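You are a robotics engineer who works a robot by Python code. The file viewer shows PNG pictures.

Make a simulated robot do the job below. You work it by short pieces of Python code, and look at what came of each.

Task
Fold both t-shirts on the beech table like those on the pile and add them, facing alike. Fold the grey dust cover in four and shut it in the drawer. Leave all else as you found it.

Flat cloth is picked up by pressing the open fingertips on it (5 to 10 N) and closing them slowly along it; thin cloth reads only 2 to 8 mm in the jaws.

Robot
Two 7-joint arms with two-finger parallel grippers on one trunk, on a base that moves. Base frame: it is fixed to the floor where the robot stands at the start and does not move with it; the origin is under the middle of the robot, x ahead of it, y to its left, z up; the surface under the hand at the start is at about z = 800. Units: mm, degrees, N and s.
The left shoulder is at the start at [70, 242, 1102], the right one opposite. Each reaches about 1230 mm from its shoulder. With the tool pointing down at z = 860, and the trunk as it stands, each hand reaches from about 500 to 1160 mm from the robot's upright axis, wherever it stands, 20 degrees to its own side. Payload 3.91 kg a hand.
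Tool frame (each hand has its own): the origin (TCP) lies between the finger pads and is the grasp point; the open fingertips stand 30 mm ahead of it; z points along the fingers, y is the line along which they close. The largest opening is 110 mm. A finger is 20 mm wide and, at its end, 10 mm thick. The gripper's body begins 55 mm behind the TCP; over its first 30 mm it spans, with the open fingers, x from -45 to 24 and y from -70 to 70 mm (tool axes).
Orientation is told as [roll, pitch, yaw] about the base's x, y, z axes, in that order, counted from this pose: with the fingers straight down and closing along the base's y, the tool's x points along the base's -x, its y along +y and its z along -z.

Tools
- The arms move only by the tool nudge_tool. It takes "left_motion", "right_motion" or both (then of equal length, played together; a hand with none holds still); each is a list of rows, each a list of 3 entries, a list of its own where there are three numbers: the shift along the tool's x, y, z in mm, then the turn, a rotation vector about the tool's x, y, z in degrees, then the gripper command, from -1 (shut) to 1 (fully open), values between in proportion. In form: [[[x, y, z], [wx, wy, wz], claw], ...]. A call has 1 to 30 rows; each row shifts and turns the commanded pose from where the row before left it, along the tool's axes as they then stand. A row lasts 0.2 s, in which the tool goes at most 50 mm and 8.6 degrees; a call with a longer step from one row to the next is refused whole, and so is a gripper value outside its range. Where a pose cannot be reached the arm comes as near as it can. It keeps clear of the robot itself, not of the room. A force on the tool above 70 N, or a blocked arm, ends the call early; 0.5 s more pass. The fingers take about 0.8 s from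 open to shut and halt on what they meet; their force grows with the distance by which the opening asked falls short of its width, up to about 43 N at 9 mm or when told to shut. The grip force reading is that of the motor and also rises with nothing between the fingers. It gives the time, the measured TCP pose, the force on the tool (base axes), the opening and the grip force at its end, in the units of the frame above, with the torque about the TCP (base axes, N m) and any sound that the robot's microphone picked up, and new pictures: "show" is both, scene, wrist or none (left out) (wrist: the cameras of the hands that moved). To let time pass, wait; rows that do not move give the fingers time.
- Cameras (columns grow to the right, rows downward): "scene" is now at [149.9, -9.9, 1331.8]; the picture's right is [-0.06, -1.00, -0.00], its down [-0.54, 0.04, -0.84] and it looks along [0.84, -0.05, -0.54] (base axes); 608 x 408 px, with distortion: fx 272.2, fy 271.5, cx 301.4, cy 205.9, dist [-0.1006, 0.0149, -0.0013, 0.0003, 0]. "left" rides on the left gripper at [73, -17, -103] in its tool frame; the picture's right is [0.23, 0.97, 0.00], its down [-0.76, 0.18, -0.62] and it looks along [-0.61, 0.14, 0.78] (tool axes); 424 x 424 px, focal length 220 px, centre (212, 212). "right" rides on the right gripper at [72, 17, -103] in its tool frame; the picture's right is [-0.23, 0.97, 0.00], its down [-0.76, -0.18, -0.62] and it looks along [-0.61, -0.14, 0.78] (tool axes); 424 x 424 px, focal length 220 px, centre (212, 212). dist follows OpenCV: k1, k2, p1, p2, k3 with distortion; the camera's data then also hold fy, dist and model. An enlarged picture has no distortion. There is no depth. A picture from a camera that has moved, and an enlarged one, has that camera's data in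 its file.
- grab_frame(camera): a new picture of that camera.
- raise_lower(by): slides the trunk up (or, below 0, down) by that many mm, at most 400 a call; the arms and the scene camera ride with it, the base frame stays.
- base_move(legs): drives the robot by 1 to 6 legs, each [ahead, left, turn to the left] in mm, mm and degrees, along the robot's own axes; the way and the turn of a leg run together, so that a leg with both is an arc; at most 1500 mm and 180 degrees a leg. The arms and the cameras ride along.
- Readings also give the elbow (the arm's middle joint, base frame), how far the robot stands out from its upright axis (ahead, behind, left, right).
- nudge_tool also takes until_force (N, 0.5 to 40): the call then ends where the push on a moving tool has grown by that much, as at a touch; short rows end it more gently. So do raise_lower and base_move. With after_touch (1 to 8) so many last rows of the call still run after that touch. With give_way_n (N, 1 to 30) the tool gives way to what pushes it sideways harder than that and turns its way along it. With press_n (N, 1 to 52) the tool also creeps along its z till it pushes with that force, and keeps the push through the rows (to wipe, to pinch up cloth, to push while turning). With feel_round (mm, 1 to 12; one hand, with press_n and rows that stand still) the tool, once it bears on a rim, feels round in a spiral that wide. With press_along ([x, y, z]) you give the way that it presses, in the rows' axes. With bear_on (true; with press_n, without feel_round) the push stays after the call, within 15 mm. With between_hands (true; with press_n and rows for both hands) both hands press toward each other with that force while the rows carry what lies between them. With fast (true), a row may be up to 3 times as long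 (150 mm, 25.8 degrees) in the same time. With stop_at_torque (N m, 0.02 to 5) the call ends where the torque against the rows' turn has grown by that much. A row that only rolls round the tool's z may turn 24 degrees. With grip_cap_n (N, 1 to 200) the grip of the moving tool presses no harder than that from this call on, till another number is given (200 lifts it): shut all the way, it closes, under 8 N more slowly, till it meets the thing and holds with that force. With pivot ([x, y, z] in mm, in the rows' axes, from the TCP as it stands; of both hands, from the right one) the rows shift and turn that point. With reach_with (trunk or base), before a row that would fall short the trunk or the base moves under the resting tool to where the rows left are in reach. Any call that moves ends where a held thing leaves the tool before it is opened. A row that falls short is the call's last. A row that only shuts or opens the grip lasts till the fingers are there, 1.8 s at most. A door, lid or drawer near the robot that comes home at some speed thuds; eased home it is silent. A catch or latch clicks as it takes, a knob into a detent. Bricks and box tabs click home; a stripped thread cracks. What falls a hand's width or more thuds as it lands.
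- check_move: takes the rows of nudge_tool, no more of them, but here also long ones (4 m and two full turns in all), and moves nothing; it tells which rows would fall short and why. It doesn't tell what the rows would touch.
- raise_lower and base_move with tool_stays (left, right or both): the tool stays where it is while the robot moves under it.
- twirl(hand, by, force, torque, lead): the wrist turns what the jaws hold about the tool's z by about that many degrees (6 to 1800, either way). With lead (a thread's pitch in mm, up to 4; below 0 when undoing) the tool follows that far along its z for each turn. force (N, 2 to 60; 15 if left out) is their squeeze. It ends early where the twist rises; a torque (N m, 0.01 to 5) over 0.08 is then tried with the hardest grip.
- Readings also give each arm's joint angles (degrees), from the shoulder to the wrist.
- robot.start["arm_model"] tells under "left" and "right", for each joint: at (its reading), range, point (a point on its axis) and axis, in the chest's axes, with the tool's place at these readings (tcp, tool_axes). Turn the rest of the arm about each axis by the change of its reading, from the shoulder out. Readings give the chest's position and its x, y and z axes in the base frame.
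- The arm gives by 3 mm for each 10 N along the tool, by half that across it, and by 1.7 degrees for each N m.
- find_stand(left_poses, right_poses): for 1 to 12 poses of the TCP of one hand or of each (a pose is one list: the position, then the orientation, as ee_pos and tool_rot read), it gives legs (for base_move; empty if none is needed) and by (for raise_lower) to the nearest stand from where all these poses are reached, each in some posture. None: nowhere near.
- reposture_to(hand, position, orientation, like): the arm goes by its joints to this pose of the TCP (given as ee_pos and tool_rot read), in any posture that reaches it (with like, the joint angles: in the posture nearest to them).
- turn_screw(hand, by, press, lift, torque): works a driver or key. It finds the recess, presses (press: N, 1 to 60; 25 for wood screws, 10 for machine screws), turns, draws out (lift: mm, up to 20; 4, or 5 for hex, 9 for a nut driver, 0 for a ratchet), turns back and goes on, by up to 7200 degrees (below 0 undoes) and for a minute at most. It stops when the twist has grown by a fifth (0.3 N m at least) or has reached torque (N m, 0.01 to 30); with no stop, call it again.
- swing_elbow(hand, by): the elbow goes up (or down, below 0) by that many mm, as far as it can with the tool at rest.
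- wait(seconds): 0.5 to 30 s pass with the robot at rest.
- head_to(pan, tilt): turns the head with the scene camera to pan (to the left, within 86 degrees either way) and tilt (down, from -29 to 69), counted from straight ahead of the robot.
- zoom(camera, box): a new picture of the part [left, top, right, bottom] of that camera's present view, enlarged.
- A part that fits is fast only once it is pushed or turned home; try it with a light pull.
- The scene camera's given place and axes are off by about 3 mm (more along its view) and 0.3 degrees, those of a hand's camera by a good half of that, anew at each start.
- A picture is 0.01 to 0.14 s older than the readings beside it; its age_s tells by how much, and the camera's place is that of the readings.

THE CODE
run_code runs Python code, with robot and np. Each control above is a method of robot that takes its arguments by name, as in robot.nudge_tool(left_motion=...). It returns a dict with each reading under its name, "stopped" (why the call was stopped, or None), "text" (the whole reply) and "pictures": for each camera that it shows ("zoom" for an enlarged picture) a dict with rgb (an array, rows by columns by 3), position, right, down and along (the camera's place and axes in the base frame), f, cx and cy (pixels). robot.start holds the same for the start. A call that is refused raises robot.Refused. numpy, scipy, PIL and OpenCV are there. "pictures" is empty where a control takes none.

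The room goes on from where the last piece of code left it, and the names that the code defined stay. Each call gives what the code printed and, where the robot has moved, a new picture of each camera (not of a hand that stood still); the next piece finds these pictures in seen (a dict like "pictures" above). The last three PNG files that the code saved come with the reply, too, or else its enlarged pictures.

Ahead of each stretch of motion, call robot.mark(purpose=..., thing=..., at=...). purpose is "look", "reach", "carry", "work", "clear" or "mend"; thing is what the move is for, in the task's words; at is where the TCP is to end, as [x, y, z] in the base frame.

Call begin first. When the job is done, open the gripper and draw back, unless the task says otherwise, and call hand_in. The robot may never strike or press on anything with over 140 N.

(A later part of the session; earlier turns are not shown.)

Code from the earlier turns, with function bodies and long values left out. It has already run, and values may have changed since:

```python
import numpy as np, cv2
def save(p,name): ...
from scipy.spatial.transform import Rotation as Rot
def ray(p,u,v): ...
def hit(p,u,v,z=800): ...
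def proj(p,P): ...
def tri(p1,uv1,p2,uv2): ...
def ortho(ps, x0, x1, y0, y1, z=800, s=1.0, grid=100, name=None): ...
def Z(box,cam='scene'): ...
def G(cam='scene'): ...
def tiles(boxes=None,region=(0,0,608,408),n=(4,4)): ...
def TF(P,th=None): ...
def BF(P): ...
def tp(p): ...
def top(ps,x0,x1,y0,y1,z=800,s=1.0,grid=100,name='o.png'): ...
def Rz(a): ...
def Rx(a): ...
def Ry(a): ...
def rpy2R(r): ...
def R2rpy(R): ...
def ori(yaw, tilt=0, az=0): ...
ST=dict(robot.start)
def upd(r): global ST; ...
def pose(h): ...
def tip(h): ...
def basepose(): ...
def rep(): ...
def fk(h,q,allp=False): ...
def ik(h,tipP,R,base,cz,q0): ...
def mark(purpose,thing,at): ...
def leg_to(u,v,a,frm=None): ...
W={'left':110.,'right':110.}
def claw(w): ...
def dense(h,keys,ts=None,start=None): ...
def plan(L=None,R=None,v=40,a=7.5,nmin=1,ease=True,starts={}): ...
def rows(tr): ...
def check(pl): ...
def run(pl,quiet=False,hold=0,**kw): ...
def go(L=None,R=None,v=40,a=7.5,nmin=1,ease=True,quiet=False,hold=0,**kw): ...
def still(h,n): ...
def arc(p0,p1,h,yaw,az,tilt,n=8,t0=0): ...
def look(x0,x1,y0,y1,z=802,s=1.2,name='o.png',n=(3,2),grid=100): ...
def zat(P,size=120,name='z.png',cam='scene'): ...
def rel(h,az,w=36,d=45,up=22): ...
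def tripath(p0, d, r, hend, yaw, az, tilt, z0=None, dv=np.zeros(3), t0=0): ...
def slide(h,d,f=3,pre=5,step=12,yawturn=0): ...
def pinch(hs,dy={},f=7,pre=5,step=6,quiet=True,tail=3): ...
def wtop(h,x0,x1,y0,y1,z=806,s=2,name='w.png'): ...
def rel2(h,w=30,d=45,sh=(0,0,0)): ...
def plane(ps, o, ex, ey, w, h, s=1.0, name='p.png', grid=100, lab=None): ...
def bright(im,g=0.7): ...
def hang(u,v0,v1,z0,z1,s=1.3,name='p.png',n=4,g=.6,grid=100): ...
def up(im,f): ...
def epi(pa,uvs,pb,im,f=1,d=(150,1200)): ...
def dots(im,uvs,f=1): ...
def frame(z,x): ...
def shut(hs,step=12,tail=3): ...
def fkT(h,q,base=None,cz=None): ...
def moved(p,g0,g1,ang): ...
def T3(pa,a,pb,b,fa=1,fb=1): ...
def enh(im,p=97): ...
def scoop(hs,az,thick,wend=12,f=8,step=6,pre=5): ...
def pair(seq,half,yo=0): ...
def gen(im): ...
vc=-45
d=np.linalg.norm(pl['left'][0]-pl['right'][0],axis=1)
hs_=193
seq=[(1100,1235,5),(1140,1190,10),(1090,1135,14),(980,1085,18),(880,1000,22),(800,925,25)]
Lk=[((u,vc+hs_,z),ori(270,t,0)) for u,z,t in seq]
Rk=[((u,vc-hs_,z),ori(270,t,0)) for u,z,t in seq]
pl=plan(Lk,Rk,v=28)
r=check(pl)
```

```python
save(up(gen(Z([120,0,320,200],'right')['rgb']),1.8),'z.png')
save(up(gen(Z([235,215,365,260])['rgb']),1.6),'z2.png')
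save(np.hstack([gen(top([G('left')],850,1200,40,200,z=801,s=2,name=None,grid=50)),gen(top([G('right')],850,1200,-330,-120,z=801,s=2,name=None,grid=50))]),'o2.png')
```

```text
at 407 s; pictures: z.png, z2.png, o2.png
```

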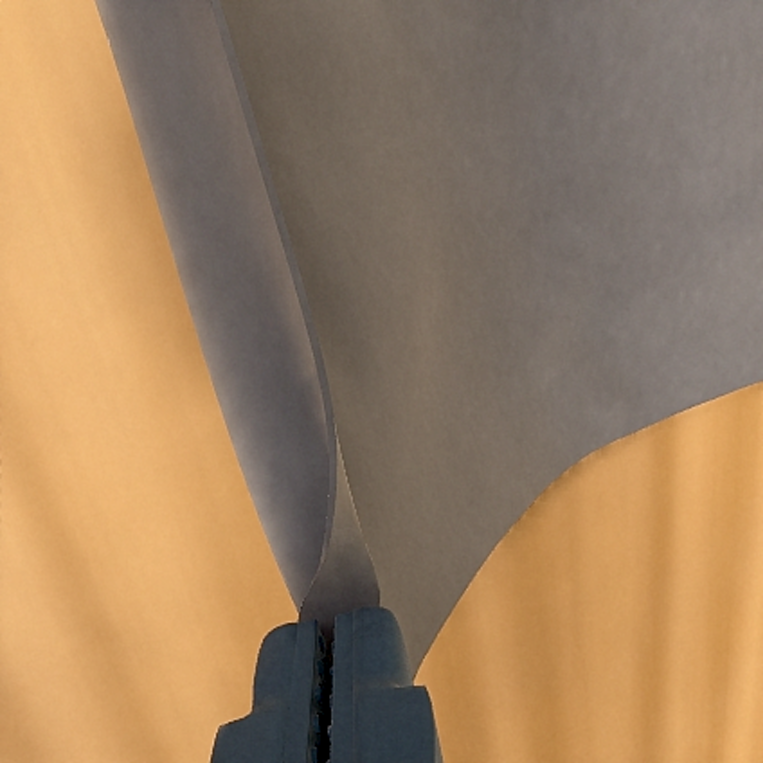

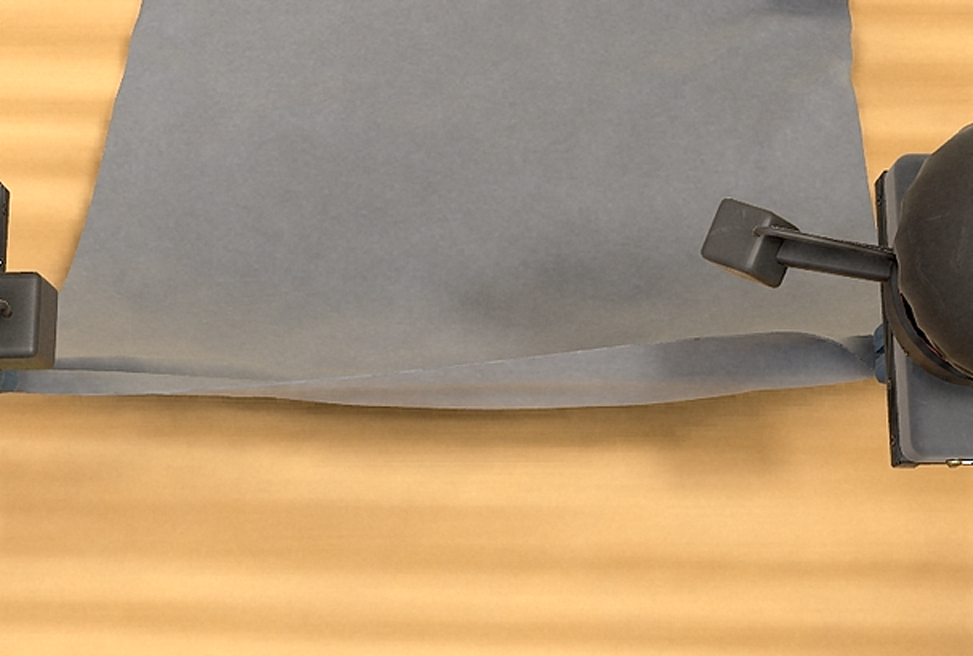

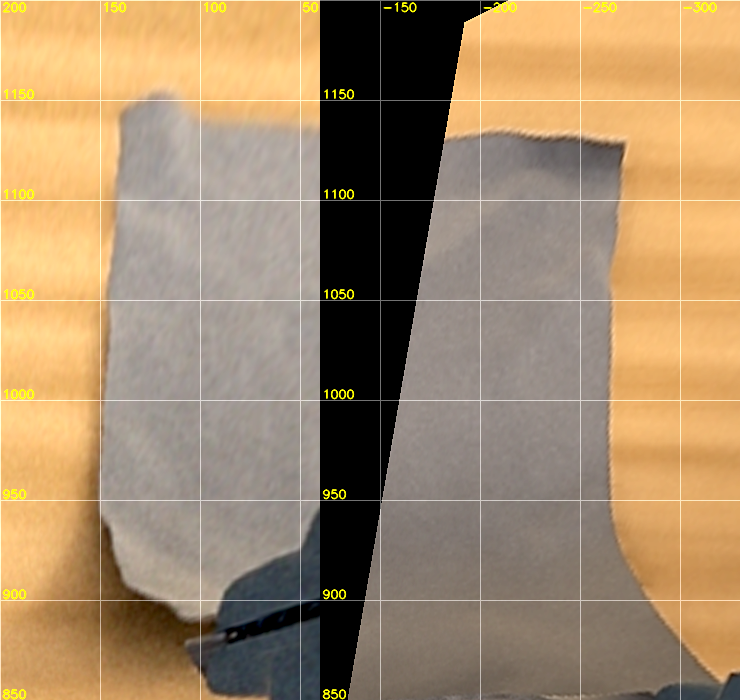

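```python
seq=[(-255,955,12,.2),(-190,965,0,.4),(-125,925,-18,.6),(-60,868,-30,.8),(0,813,-40,1)]
Lk=[((1122+du,146+(124-146)*f,z),ori(270-2*f,t,0)) for du,z,t,f in seq];Rk=[((1110+du+8*(1-f),-238+(-250+238)*f,z),ori(270-2*f,t,0)) for du,z,t,f in seq]
pl=plan(Lk,Rk,v=25);r=check(pl)
if 'every row' in r['text']:
    mark('work','grey dust cover, first fold',[1141,124,836]);run(pl)
    T=look(850,1220,-330,240,z=802,s=1.4,n=(2,2),name=None)
    save(gen(top(T,850,1220,-330,240,z=802,s=1.6,name=None)),'o.png')
    save(np.hstack([up(gen(Z([110,30,330,250],'left')['rgb']),1.3),up(gen(Z([110,30,330,250],'right')['rgb']),1.3)]),'z.png')
```

```text
rows 19 left hand would fall short: row 17, 18, 19 (row 17: the arm is stretched; short by 21.0 mm and 2.0 degrees; the last pose is in reach with the trunk moved by -200.0 mm; with reach_with the robot looks for a place from which the rows are in reach)
right hand would fall short: row 17, 18, 19 (row 17: the arm is stretched; short by 15.0 mm and 2.0 degrees; the last pose is in reach with the trunk moved by -200.0 mm; with reach_with the robot looks for a place from which the rows are in reach)
at 407 s; pictures: scene
```

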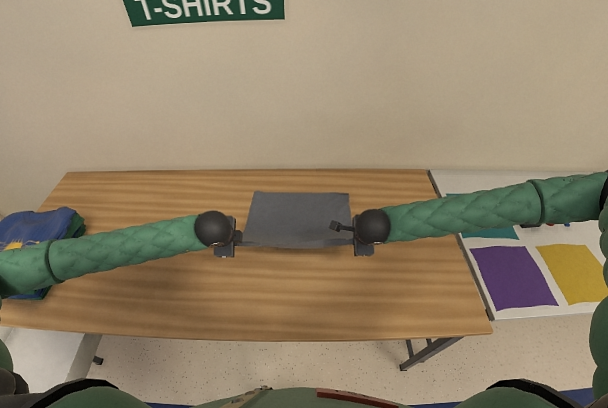

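```python
for tm in [24,18]:
    seq=[(-255,955,14,.2),(-190,965,3,.4),(-125,925,-10,.6),(-60,868,-0.75*tm,.8),(0,811,-tm,1)]
    Lk=[((1122+du,146+(124-146)*f,z),ori(270-2*f,t,0)) for du,z,t,f in seq];Rk=[((1110+du+8*(1-f),-238+(-250+238)*f,z),ori(270-2*f,t,0)) for du,z,t,f in seq]
    pl=plan(Lk,Rk,v=25);r=check(pl)
    if 'every row' in r['text']: break
if 'every row' in r['text']:
    mark('work','grey dust cover, first fold',[1134,124,838]);run(pl)
    T=look(850,1220,-330,240,z=802,s=1.4,n=(2,2),name=None)
    save(gen(top(T,850,1220,-330,240,z=802,s=1.6,name=None)),'o.png')
    save(np.hstack([up(gen(Z([110,30,330,250],'left')['rgb']),1.3),up(gen(Z([110,30,330,250],'right')['rgb']),1.3)]),'z.png')
```

```text
rows 18 left hand would fall short: row 18 (row 18: the arm is stretched; short by 3.0 mm and 0.0 degrees; the last pose is in reach with the trunk moved by -50.0 mm; with reach_with the robot looks for a place from which the rows are in reach)
rows 18 every row is in reach
t=411.5 stop=None base=[182.6 -62.   -0.7] chest z=1435
 l tip=[1121.8  123.2  810.9] zax=[-0.31 -0.   -0.95] yax=[ 0.95 -0.04 -0.31] F=[ 0.4 -0.2  0.2] w=1.4 g=42.8 J=[  62   15  -75   38 -105   89  110] el=[ 729  278 1194]
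 r tip=[1110.  -250.2  811.7] zax=[-0.31 -0.01 -0.95] yax=[ 0.95 -0.03 -0.31] F=[-0.   0.1  0.5] w=1.4 g=43.3 J=[  71   15 -104   41  -80   80  -64] el=[ 748 -419 1254]
  > left joints allow a turn about the tool's z of: [270.0, -60.0]
  > right joints allow a turn about the tool's z of: [240.0, -100.0]
at 412 s; pictures: scene, right, left, o.png, z.png
```

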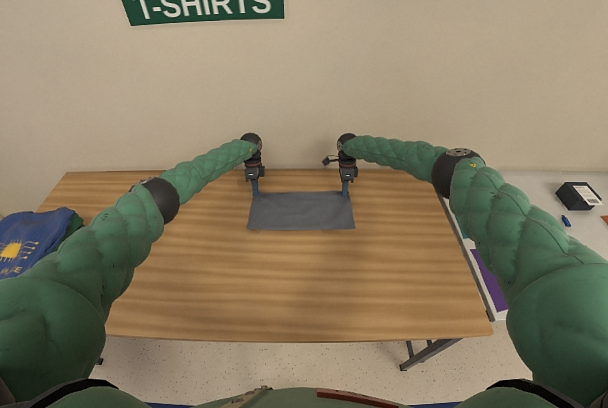

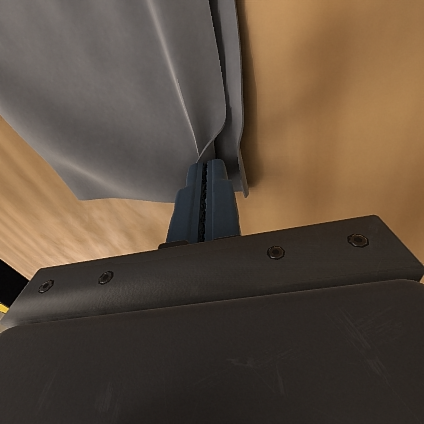

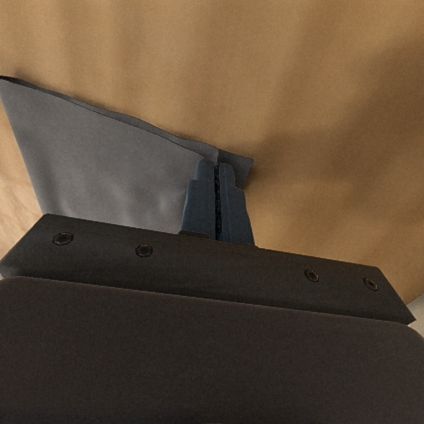

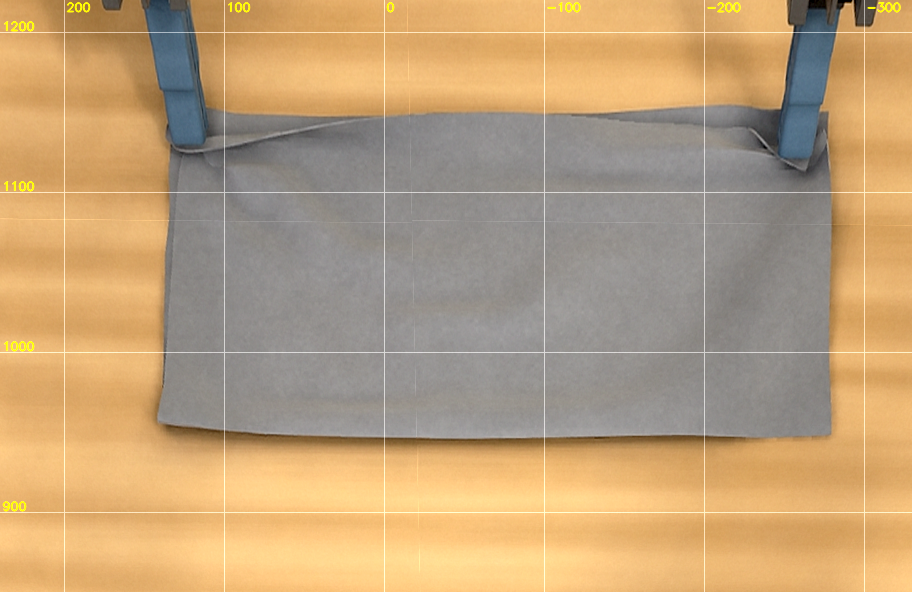

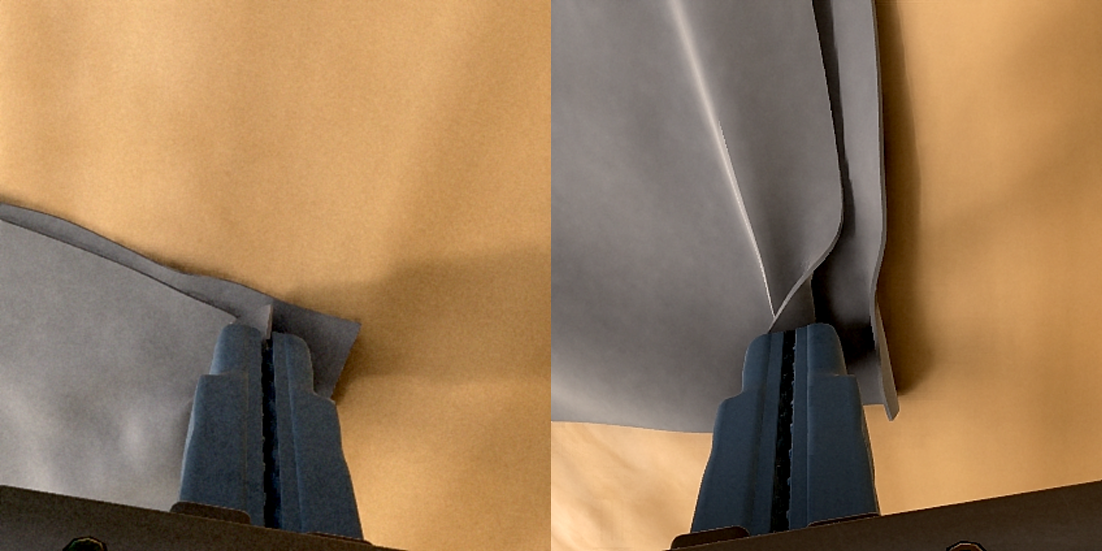

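```python
mark('clear','grey dust cover',[1050,0,1050])
def rel3(h,w=26,d=40):
    p=tip(h);R=pose(h)[1];y=R[:,1]*np.sign(R[2,1]);p1=p+y*4+[0,0,3]
    return [(p1,R,w),(p1+[4,0,d],R,w)]
Lk=rel3('left')+[((1040,20,1020),ori(215),36)];Rk=rel3('right')+[((900,-260,1020),ori(215),36)]
pl=plan(Lk,Rk,v=40);r=check(pl)
if 'every row' in r['text']:
    run(pl,quiet=True)
    upd(robot.base_move(legs=[leg_to(250,-100,0)]));upd(robot.raise_lower(by=-110));rep()
    T=look(850,1220,-330,240,z=802,s=1.4,n=(2,2),name=None)
    save(gen(top(T,850,1220,-330,240,z=802,s=1.6,name=None)),'o.png')
```

```text
rows 12 every row is in reach
t=418.9 stop=None base=[249.6 -99.9   0.3] chest z=1324
 l tip=[1106.9   -4.9  910.5] zax=[ 0.01  0.   -1.  ] yax=[ 0.58 -0.81  0.  ] F=[ 0.3  0.4 -0.1] w=34.6 g=0.1 J=[  68   30  -78   86 -110   90   90] el=[ 774  381 1151]
 r tip=[ 969.7 -285.9  911.8] zax=[ 0.  0. -1.] yax=[ 0.59 -0.81 -0.  ] F=[0.  0.  0.4] w=36.2 g=0.1 J=[  89   45 -109  109  -98   71   30] el=[ 729 -700 1304]
at 419 s; pictures: scene, right, left, o.png
```

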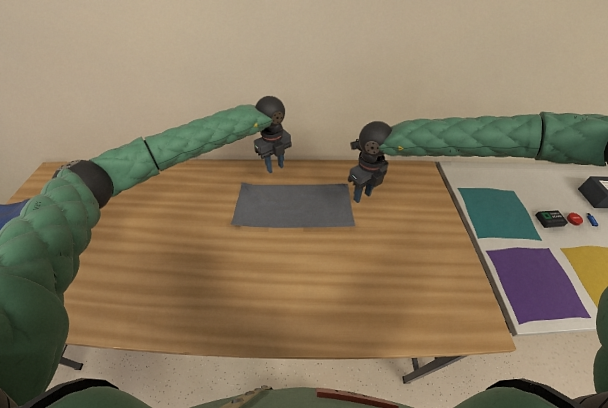

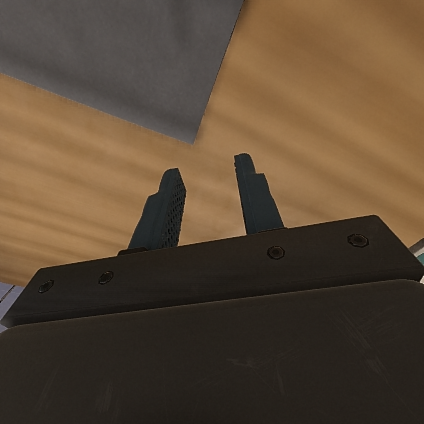

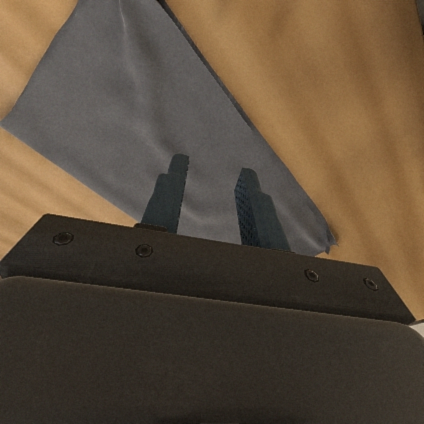

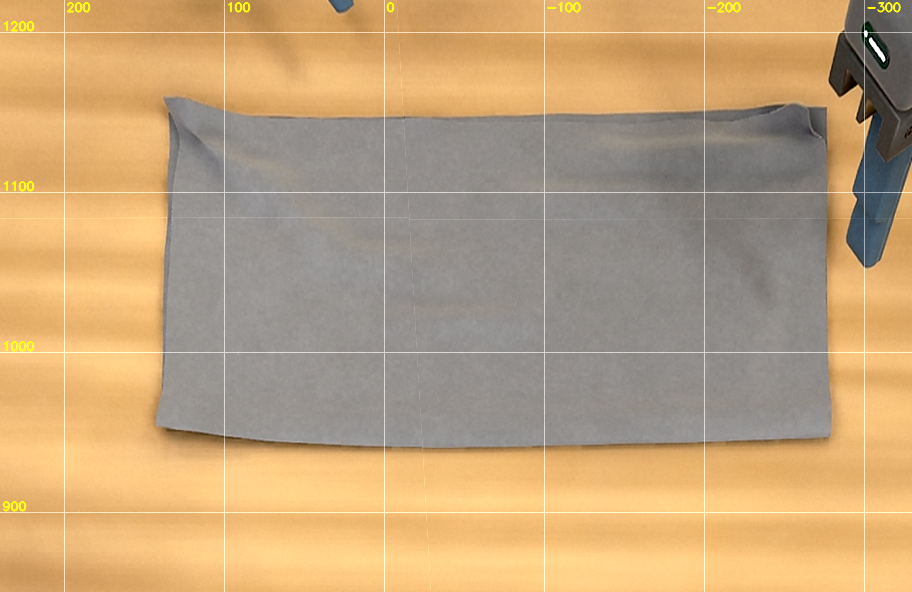

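```python
def ori2(yaw,tilt,az,splay):   # splay>0: fingers point toward -u (hand leans to +u)
    return Rot.from_rotvec(np.array([0,1,0])*np.radians(splay)).as_matrix()@ori(yaw,tilt,az)
print(ori2(180,0,0,8)[:,2])
RL=ori2(180,0,0,8);RR=ori2(180,0,0,-8)
pl=plan([((1125,-200,880),ori2(188,0,0,6),34),((1122,-249,845),RL,34)],[((955,-265,880),ori2(188,0,0,-6),34),((958,-249,845),RR,34)],v=38);r=check(pl)
if 'every row' in r['text']:
    mark('reach','grey dust cover, right-hand corners',[1124,-249,832]);run(pl)
    save(np.hstack([gen(top([G('left')],1050,1180,-320,-190,z=803,s=3.5,name=None,grid=50)),gen(top([G('right')],900,1030,-320,-190,z=802,s=3.5,name=None,grid=50))]),'o2.png')
```

```text
[-0.1391731   0.         -0.99026807]
rows 9 every row is in reach
t=421.8 stop=None base=[249.6 -99.9   0.3] chest z=1324
 l tip=[1122.  -249.3  843.9] zax=[-0.14  0.   -0.99] yax=[-0. -1. -0.] F=[0.6 0.4 0. ] w=34.6 g=0.2 J=[  69    3  -82   59 -105   89   54] el=[ 827  138 1136]
 r tip=[ 958.9 -250.1  843.5] zax=[ 0.14  0.   -0.99] yax=[ 0. -1. -0.] F=[-0.2 -0.   0.6] w=33.2 g=0.1 J=[  82   42 -109  111 -114   68   75] el=[ 740 -679 1251]
  > left joints allow a turn about the tool's z of: [220.0, -120.0]
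  > right joints allow a turn about the tool's z of: [100.0, -250.0]
at 422 s; pictures: scene, right, left, o2.png
```

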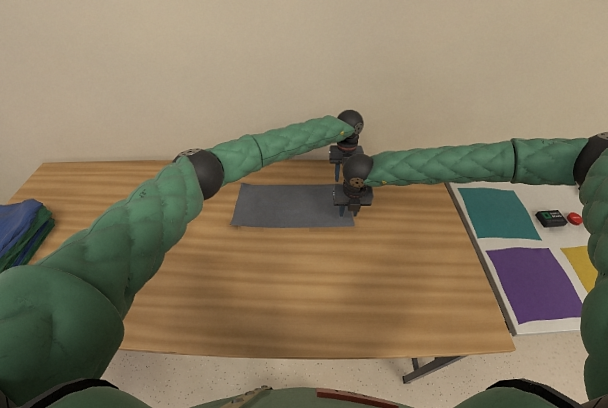

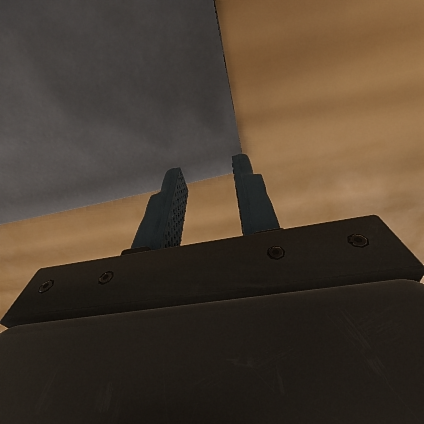

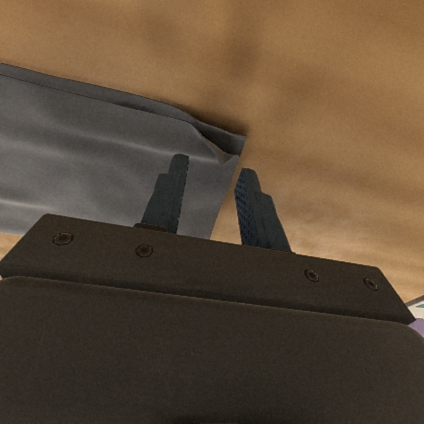

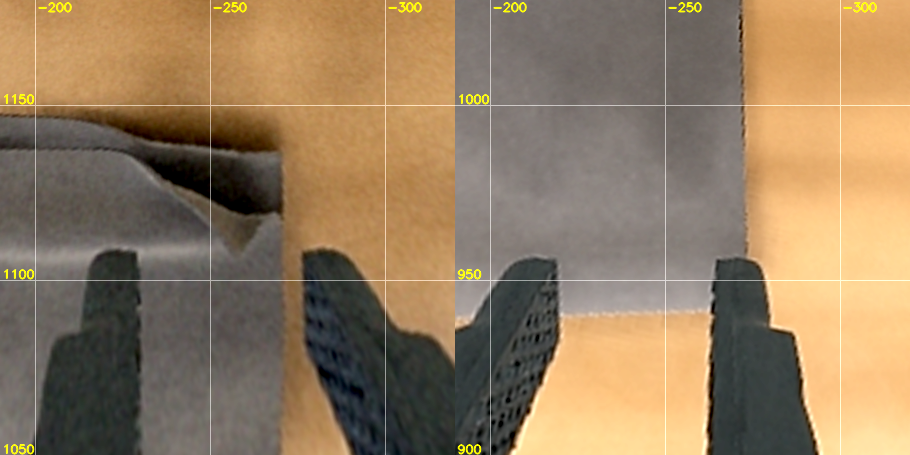

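```python
RL=ori2(180,0,0,10);RR=ori2(180,0,0,-10)
pl=plan([((1108,-247,807),RL,34)],[((954,-249,806),RR,34)],v=20);r=check(pl)
if 'every row' in r['text']:
    run(pl,quiet=True)
    pinch(['left','right'],{'left':-12,'right':-12},f=8,pre=6,step=5)
    save(np.hstack([up(gen(Z([140,80,290,230],'left')['rgb']),1.3),up(gen(Z([140,80,290,230],'right')['rgb']),1.3)]),'z.png')
```

```text
rows 2 every row is in reach
pressed {'left': (array([1107.5, -247.2,  803.8]), [1.5, 1.0, 8.7]), 'right': (array([ 954.9, -248.3,  802.5]), [-1.9, 0.9, 9.4])}
t=426.4 stop=None base=[249.6 -99.9   0.4] chest z=1324
 l tip=[1107.5 -236.2  804.1] zax=[-0.17 -0.01 -0.99] yax=[-0.   -1.    0.01] F=[-0.2 -1.7  6. ] w=2.4 g=43.5 J=[  67    4  -83   59 -105   87   53] el=[ 819  148 1113]
 r tip=[ 955.8 -236.9  802.3] zax=[ 0.17 -0.   -0.99] yax=[-0.01 -1.    0.  ] F=[-0.8 -2.4 11.3] w=2.0 g=42.6 J=[  79   40 -110  109 -119   66   79] el=[ 748 -663 1227]
  > left joints allow a turn about the tool's z of: [220.0, -120.0]
  > right joints allow a turn about the tool's z of: [100.0, -260.0]
at 427 s; pictures: scene, right, left, z.png
```

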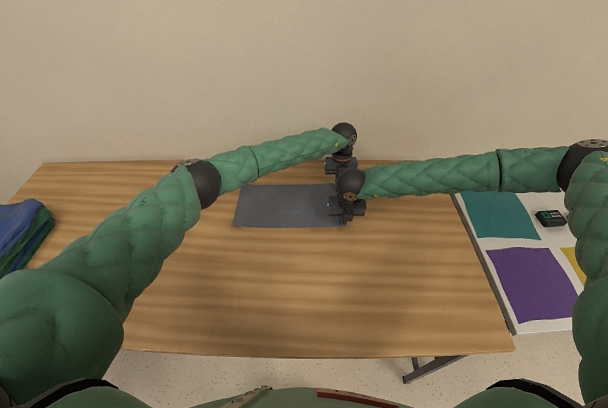

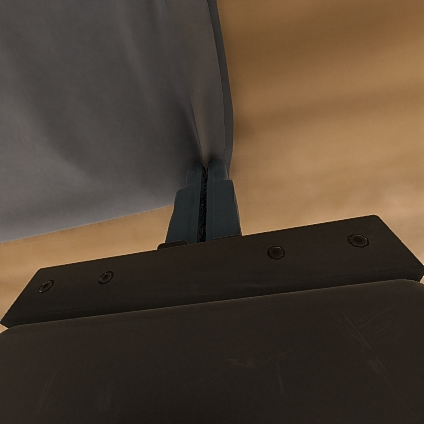

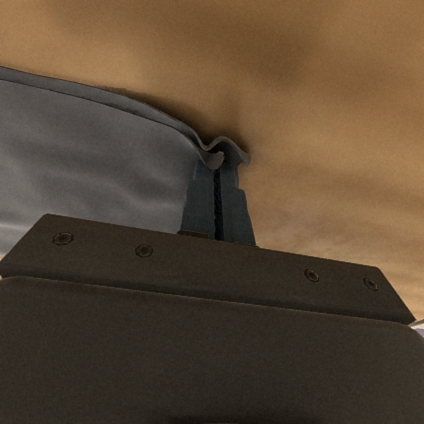

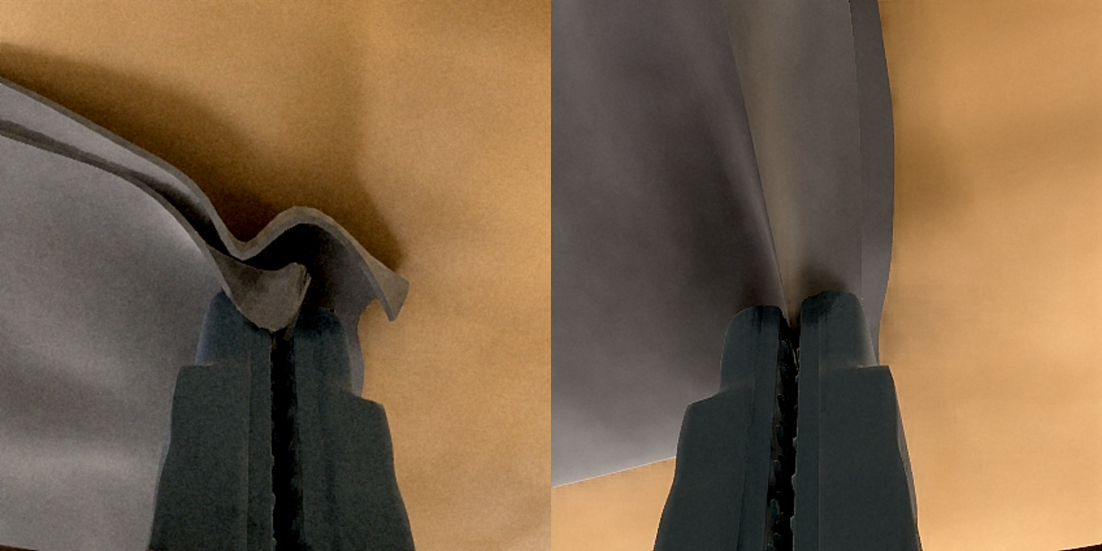

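```python
pL0=tip('left');pR0=tip('right')
mark('work','grey dust cover, second fold',[1110,125,840])
go([(pL0+[0,50,70],ori2(180,4,-90,10))],[(pR0+[0,50,70],ori2(180,4,-90,-10))],v=22)
save(np.hstack([up(gen(Z([110,40,330,260],'left')['rgb']),1.3),up(gen(Z([110,40,330,260],'right')['rgb']),1.3)]),'z.png')
save(up(gen(zat([1030,-190,830],100,None)['rgb']),1.3),'z2.png')
```

```text
t=428.1 stop=None base=[249.5 -99.9   0.3] chest z=1324
 l tip=[1107.5 -185.8  871.7] zax=[-0.17 -0.07 -0.98] yax=[ 0.02 -1.    0.06] F=[ 0.2  0.1 -0.1] w=2.4 g=42.6 J=[  69   12  -80   69 -102   90   56] el=[ 821  220 1135]
 r tip=[ 955.3 -186.9  869.4] zax=[ 0.18 -0.06 -0.98] yax=[-0.01 -1.    0.06] F=[ 0.  -0.2  0.3] w=2.0 g=43.3 J=[  83   36 -108  111 -116   74   82] el=[ 778 -627 1258]
  > left joints allow a turn about the tool's z of: [220.0, -120.0]
  > right joints allow a turn about the tool's z of: [130.0, -260.0]
at 428 s; pictures: scene, right, left, z.png, z2.png
```

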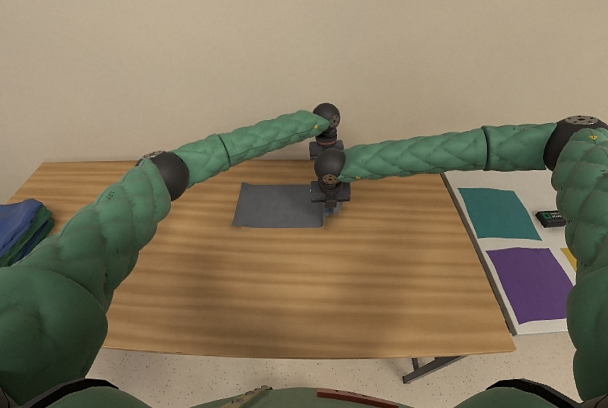

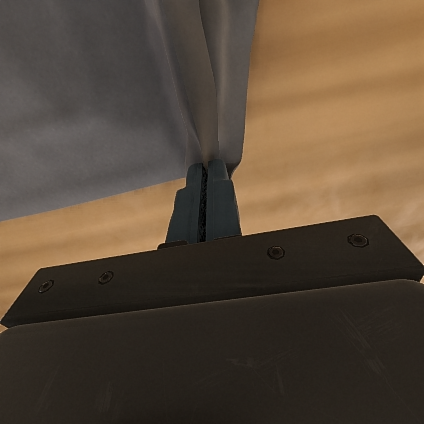

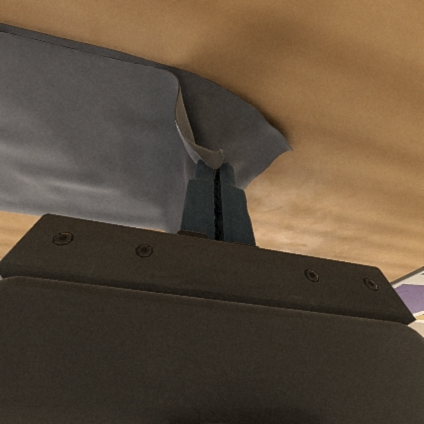

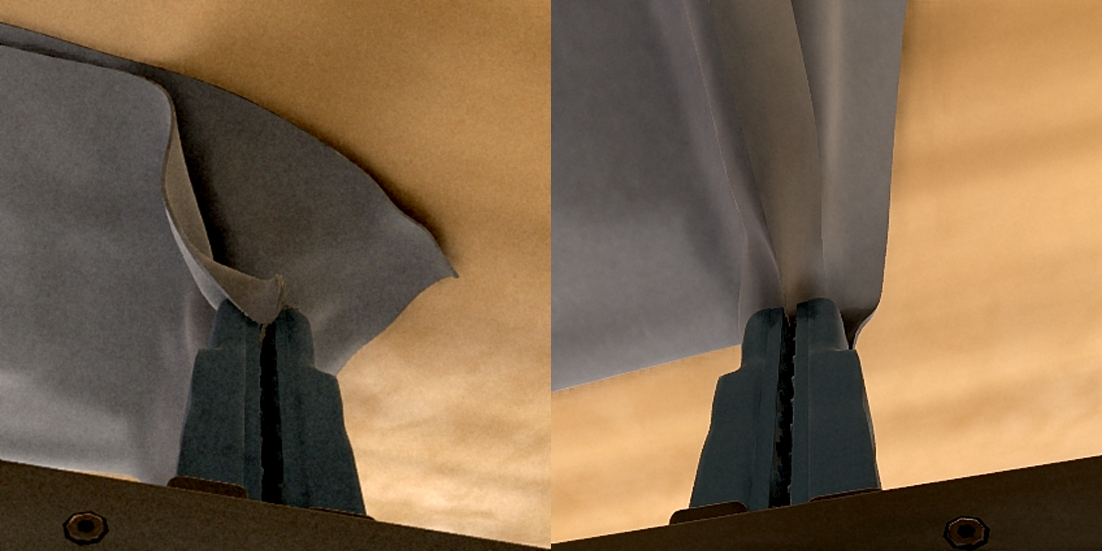

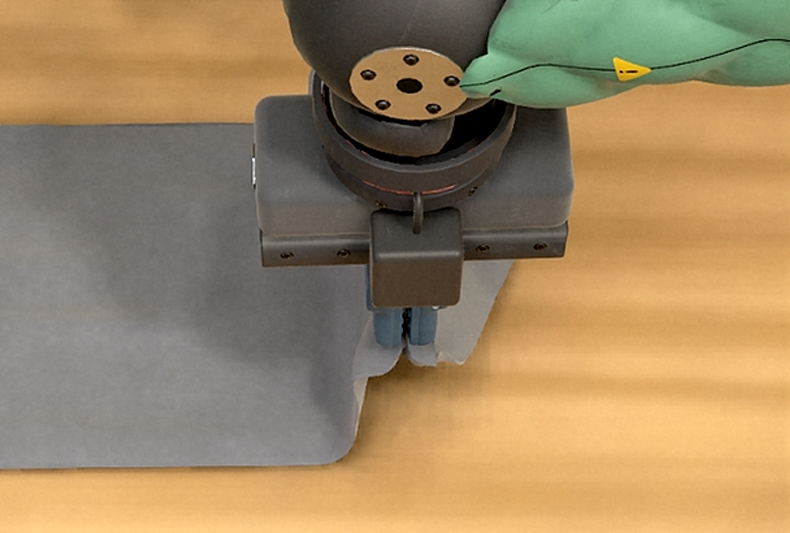

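```python
mark('mend','grey dust cover, far corner',[1110,-240,835])
Lk=[(pL0+[0,22,25],RL,0),(pL0+[0,10,3],RL,0),(pL0+[0,-4,5],RL,32)]
Rk=[(pR0+[0,15,25],RR,0),(pR0+[0,0,3],RR,0),(pR0+[0,0,2],RR,0)]
go(Lk,Rk,v=18,hold=2)
save(up(gen(Z([130,70,300,240],'left')['rgb']),1.6),'z.png')
save(gen(top([G('left')],1070,1170,-300,-190,z=803,s=5,name=None,grid=10)),'o2.png')
```

```text
t=430.2 stop=None base=[249.6 -99.9   0.3] chest z=1323
 l tip=[1106.8 -239.6  809. ] zax=[-0.18  0.   -0.98] yax=[ 0. -1. -0.] F=[ 0.5  0.3 -0.1] w=31.6 g=0.1 J=[  67    4  -83   58 -104   88   54] el=[ 821  144 1117]
 r tip=[ 955.7 -237.   804.3] zax=[ 0.17 -0.01 -0.99] yax=[-0.01 -1.    0.01] F=[-0.2 -0.2  0.9] w=2.0 g=42.9 J=[  79   40 -110  109 -119   66   79] el=[ 747 -664 1228]
  > left joints allow a turn about the tool's z of: [220.0, -120.0]
  > right joints allow a turn about the tool's z of: [100.0, -260.0]
at 430 s; pictures: scene, right, left, z.png, o2.png
```

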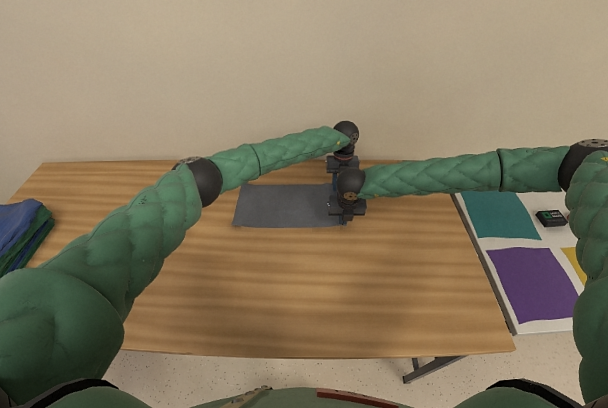

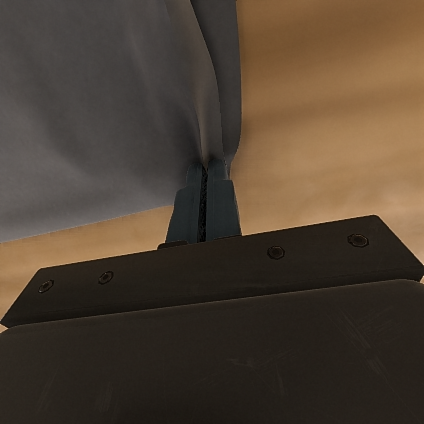

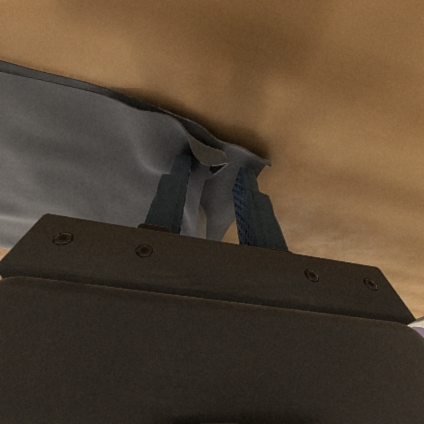

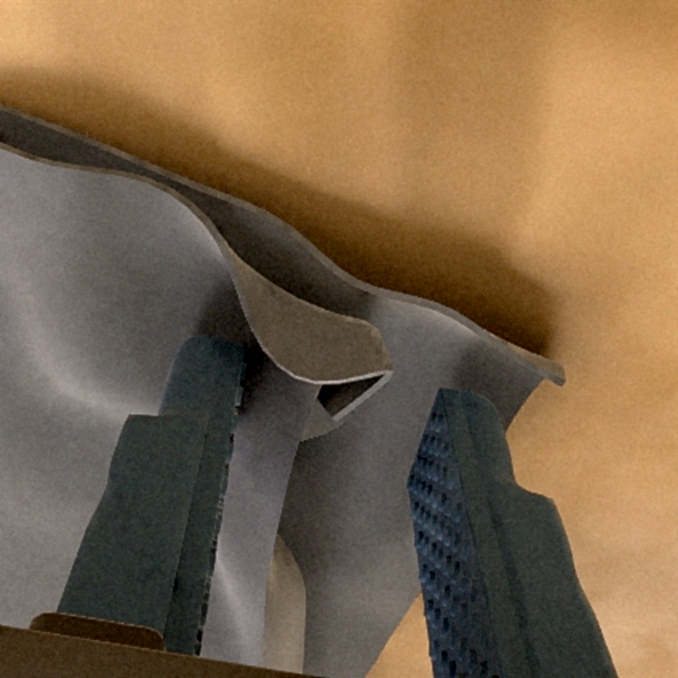

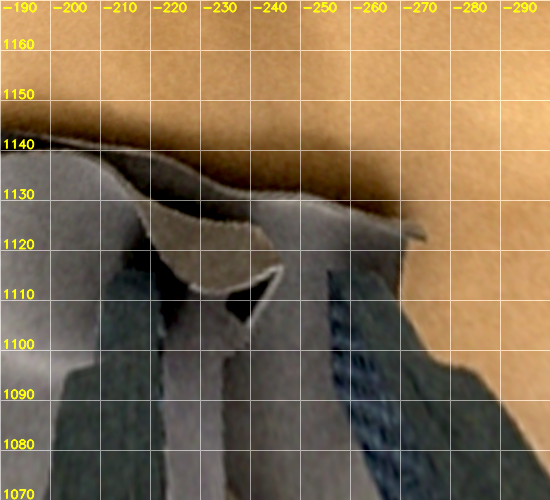

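```python
go([((1109,-243,807),ori2(180,2.5,90,8),38)],v=20,quiet=True)
scoop(['left'],90,2.0,f=9,pre=5,step=5)
if ST['stopped']:
    upd(robot.nudge_tool(left_motion=[[[0,0,0],[0,0,0],-1]]*3));W['left']=0.;rep()
save(up(gen(Z([130,70,300,240],'left')['rgb']),1.6),'z.png')
```

```text
pressed {'left': (array([1109. , -243.7,  803.3]), [0.2, 2.2, 10.2])}
t=434.8 stop=None base=[249.6 -99.9   0.3] chest z=1323
 l tip=[1108.9 -231.4  803.4] zax=[-0.13  0.09 -0.99] yax=[-0.02 -1.   -0.08] F=[ 1.3 -1.   8.8] w=3.5 g=42.9 J=[  68    3  -86   58 -107   89   55] el=[ 823  139 1123]
 r tip=[ 955.7 -237.1  804.4] zax=[ 0.17 -0.01 -0.99] yax=[-0.01 -1.    0.01] F=[-0.2 -0.   0.9] w=2.0 g=43.1 J=[  79   40 -110  109 -119   66   79] el=[ 748 -664 1227]
  > left joints allow a turn about the tool's z of: [220.0, -120.0]
at 435 s; pictures: scene, left, z.png
```

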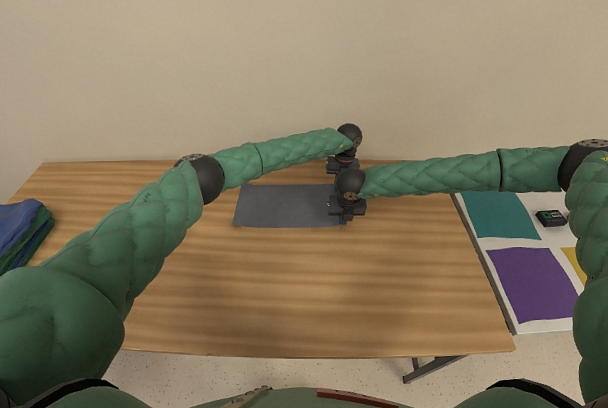

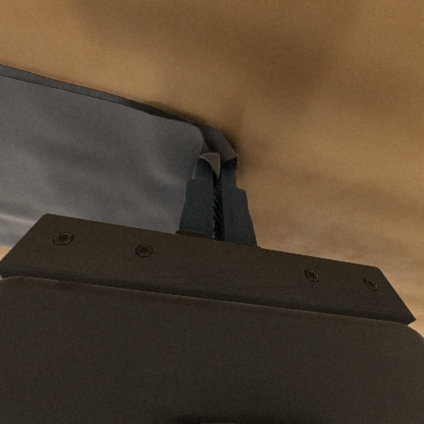

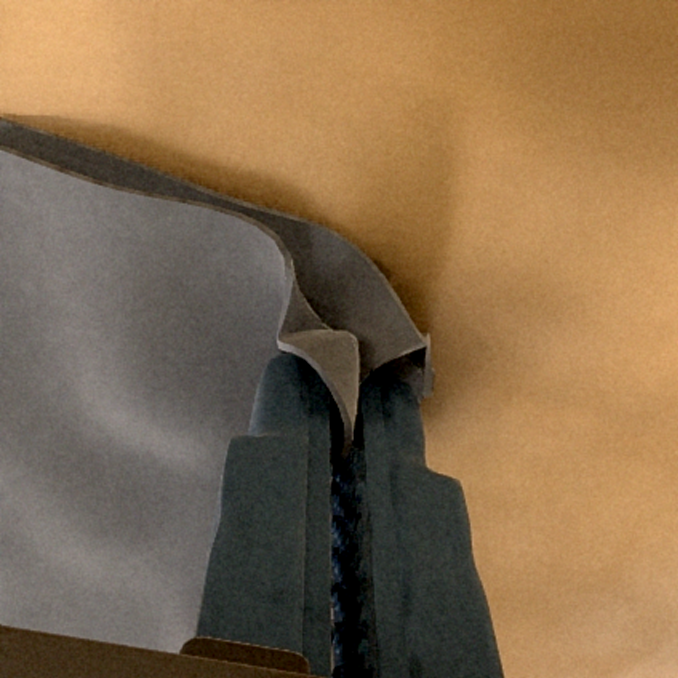

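```python
def splayed(ks,s): return [(k[0],Rot.from_rotvec(np.array([0,1,0])*np.radians(s)).as_matrix()@k[1]) for k in ks]
Lk=splayed(tripath(tip('left'),[0,1,0],180,12,180,-90,35,dv=[3,0,0],z0=802,t0=-4),9)
Rk=splayed(tripath(tip('right'),[0,1,0],184,12,180,-90,35,dv=[2,0,0],z0=802),-10)
pl=plan(Lk[:2],Rk[:2],v=25);r=check(plan(Lk,Rk,v=25))
if 'every row' in r['text']:
    mark('work','grey dust cover, second fold',[1116,133,838]);run(pl)
    save(np.hstack([up(gen(Z([110,40,330,260],'left')['rgb']),1.3),up(gen(Z([110,40,330,260],'right')['rgb']),1.3)]),'z.png')
```

```text
rows 22 every row is in reach
t=438.1 stop=None base=[249.5 -99.8   0.4] chest z=1324
 l tip=[1109.3  -83.3  954.3] zax=[-0.16 -0.16 -0.97] yax=[ 0.03 -0.99  0.15] F=[ 0.3  0.4 -0.4] w=3.5 g=43.2 J=[ 71  24 -76  80 -96  91  54] el=[ 803  329 1165]
 r tip=[955.4 -85.4 960.7] zax=[ 0.17 -0.21 -0.96] yax=[-0.03 -0.98  0.2 ] F=[-0.2 -0.5  0.3] w=2.0 g=43.0 J=[  89   23 -105  108 -107   88   88] el=[ 833 -520 1305]
  > left joints allow a turn about the tool's z of: [220.0, -120.0]
  > right joints allow a turn about the tool's z of: [100.0, -260.0]
at 438 s; pictures: scene, right, left, z.png
```

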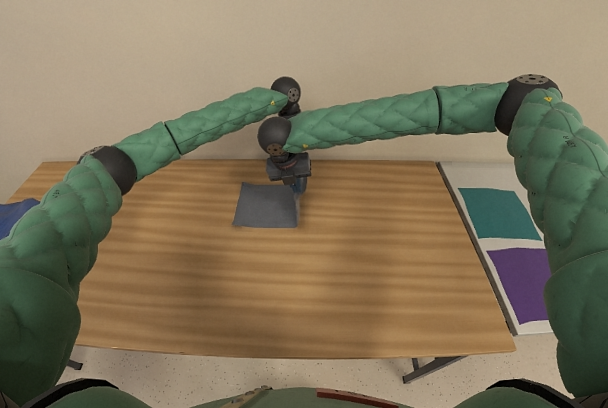

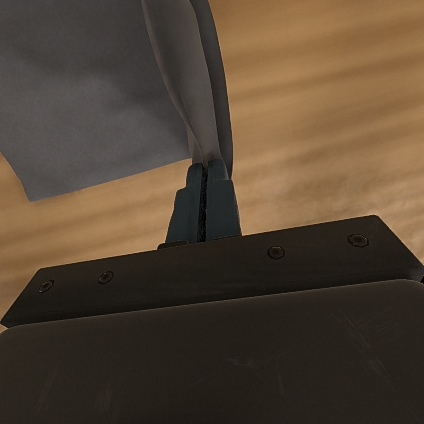

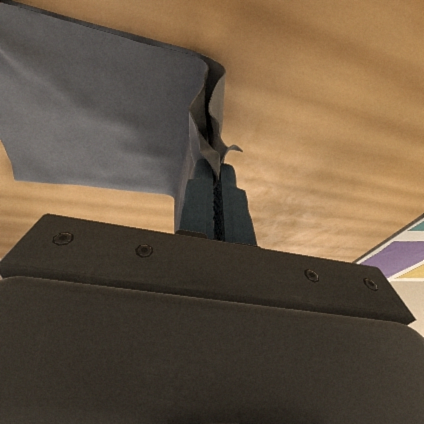

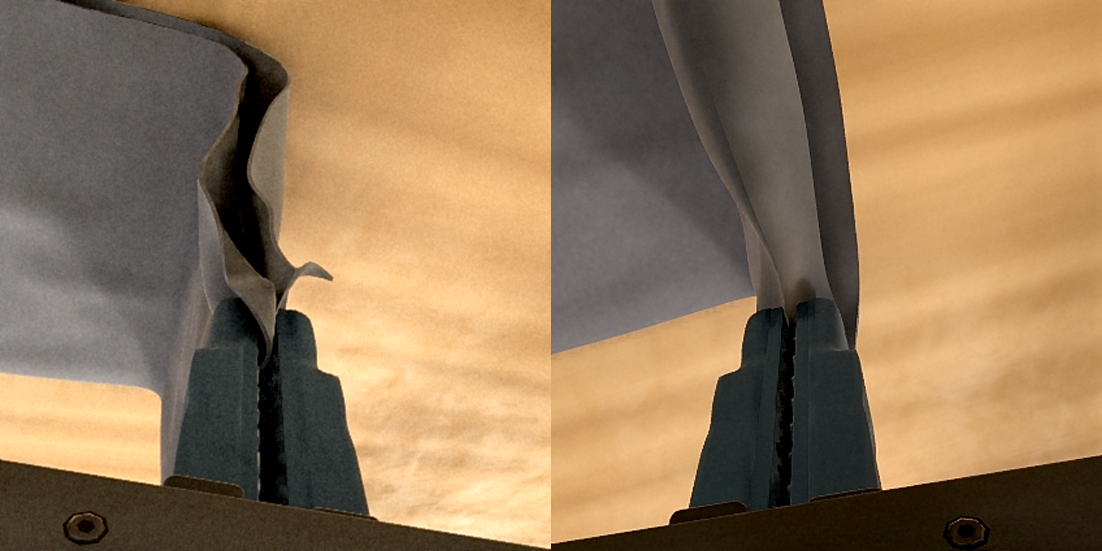

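```python
go(Lk[2:],Rk[2:],v=25)
T=look(880,1200,-150,240,z=804,s=1.4,n=(2,2),name=None)
save(gen(top(T,880,1200,-150,240,z=804,s=1.8,name=None,grid=50)),'o.png')
save(np.hstack([up(gen(Z([110,40,330,260],'left')['rgb']),1.3),up(gen(Z([110,40,330,260],'right')['rgb']),1.3)]),'z.png')
```

```text
t=441.4 stop=None base=[249.6 -99.9   0.4] chest z=1325
 l tip=[1111.7  115.6  812.5] zax=[-0.12 -0.58 -0.81] yax=[ 0.09 -0.82  0.57] F=[0.2 0.5 0.4] w=3.5 g=43.3 J=[ 53  39 -64  74 -82  74  26] el=[ 684  457 1074]
 r tip=[959.3 118.4 813.2] zax=[ 0.14 -0.58 -0.8 ] yax=[-0.1  -0.82  0.57] F=[-0.2 -0.8  0.8] w=2.0 g=43.0 J=[  79  -11 -114   70 -106  100   89] el=[ 834 -207 1208]
  > left joints allow a turn about the tool's z of: [190.0, -150.0]
  > right joints allow a turn about the tool's z of: [90.0, -260.0]
at 441 s; pictures: scene, right, left, o.png, z.png
```

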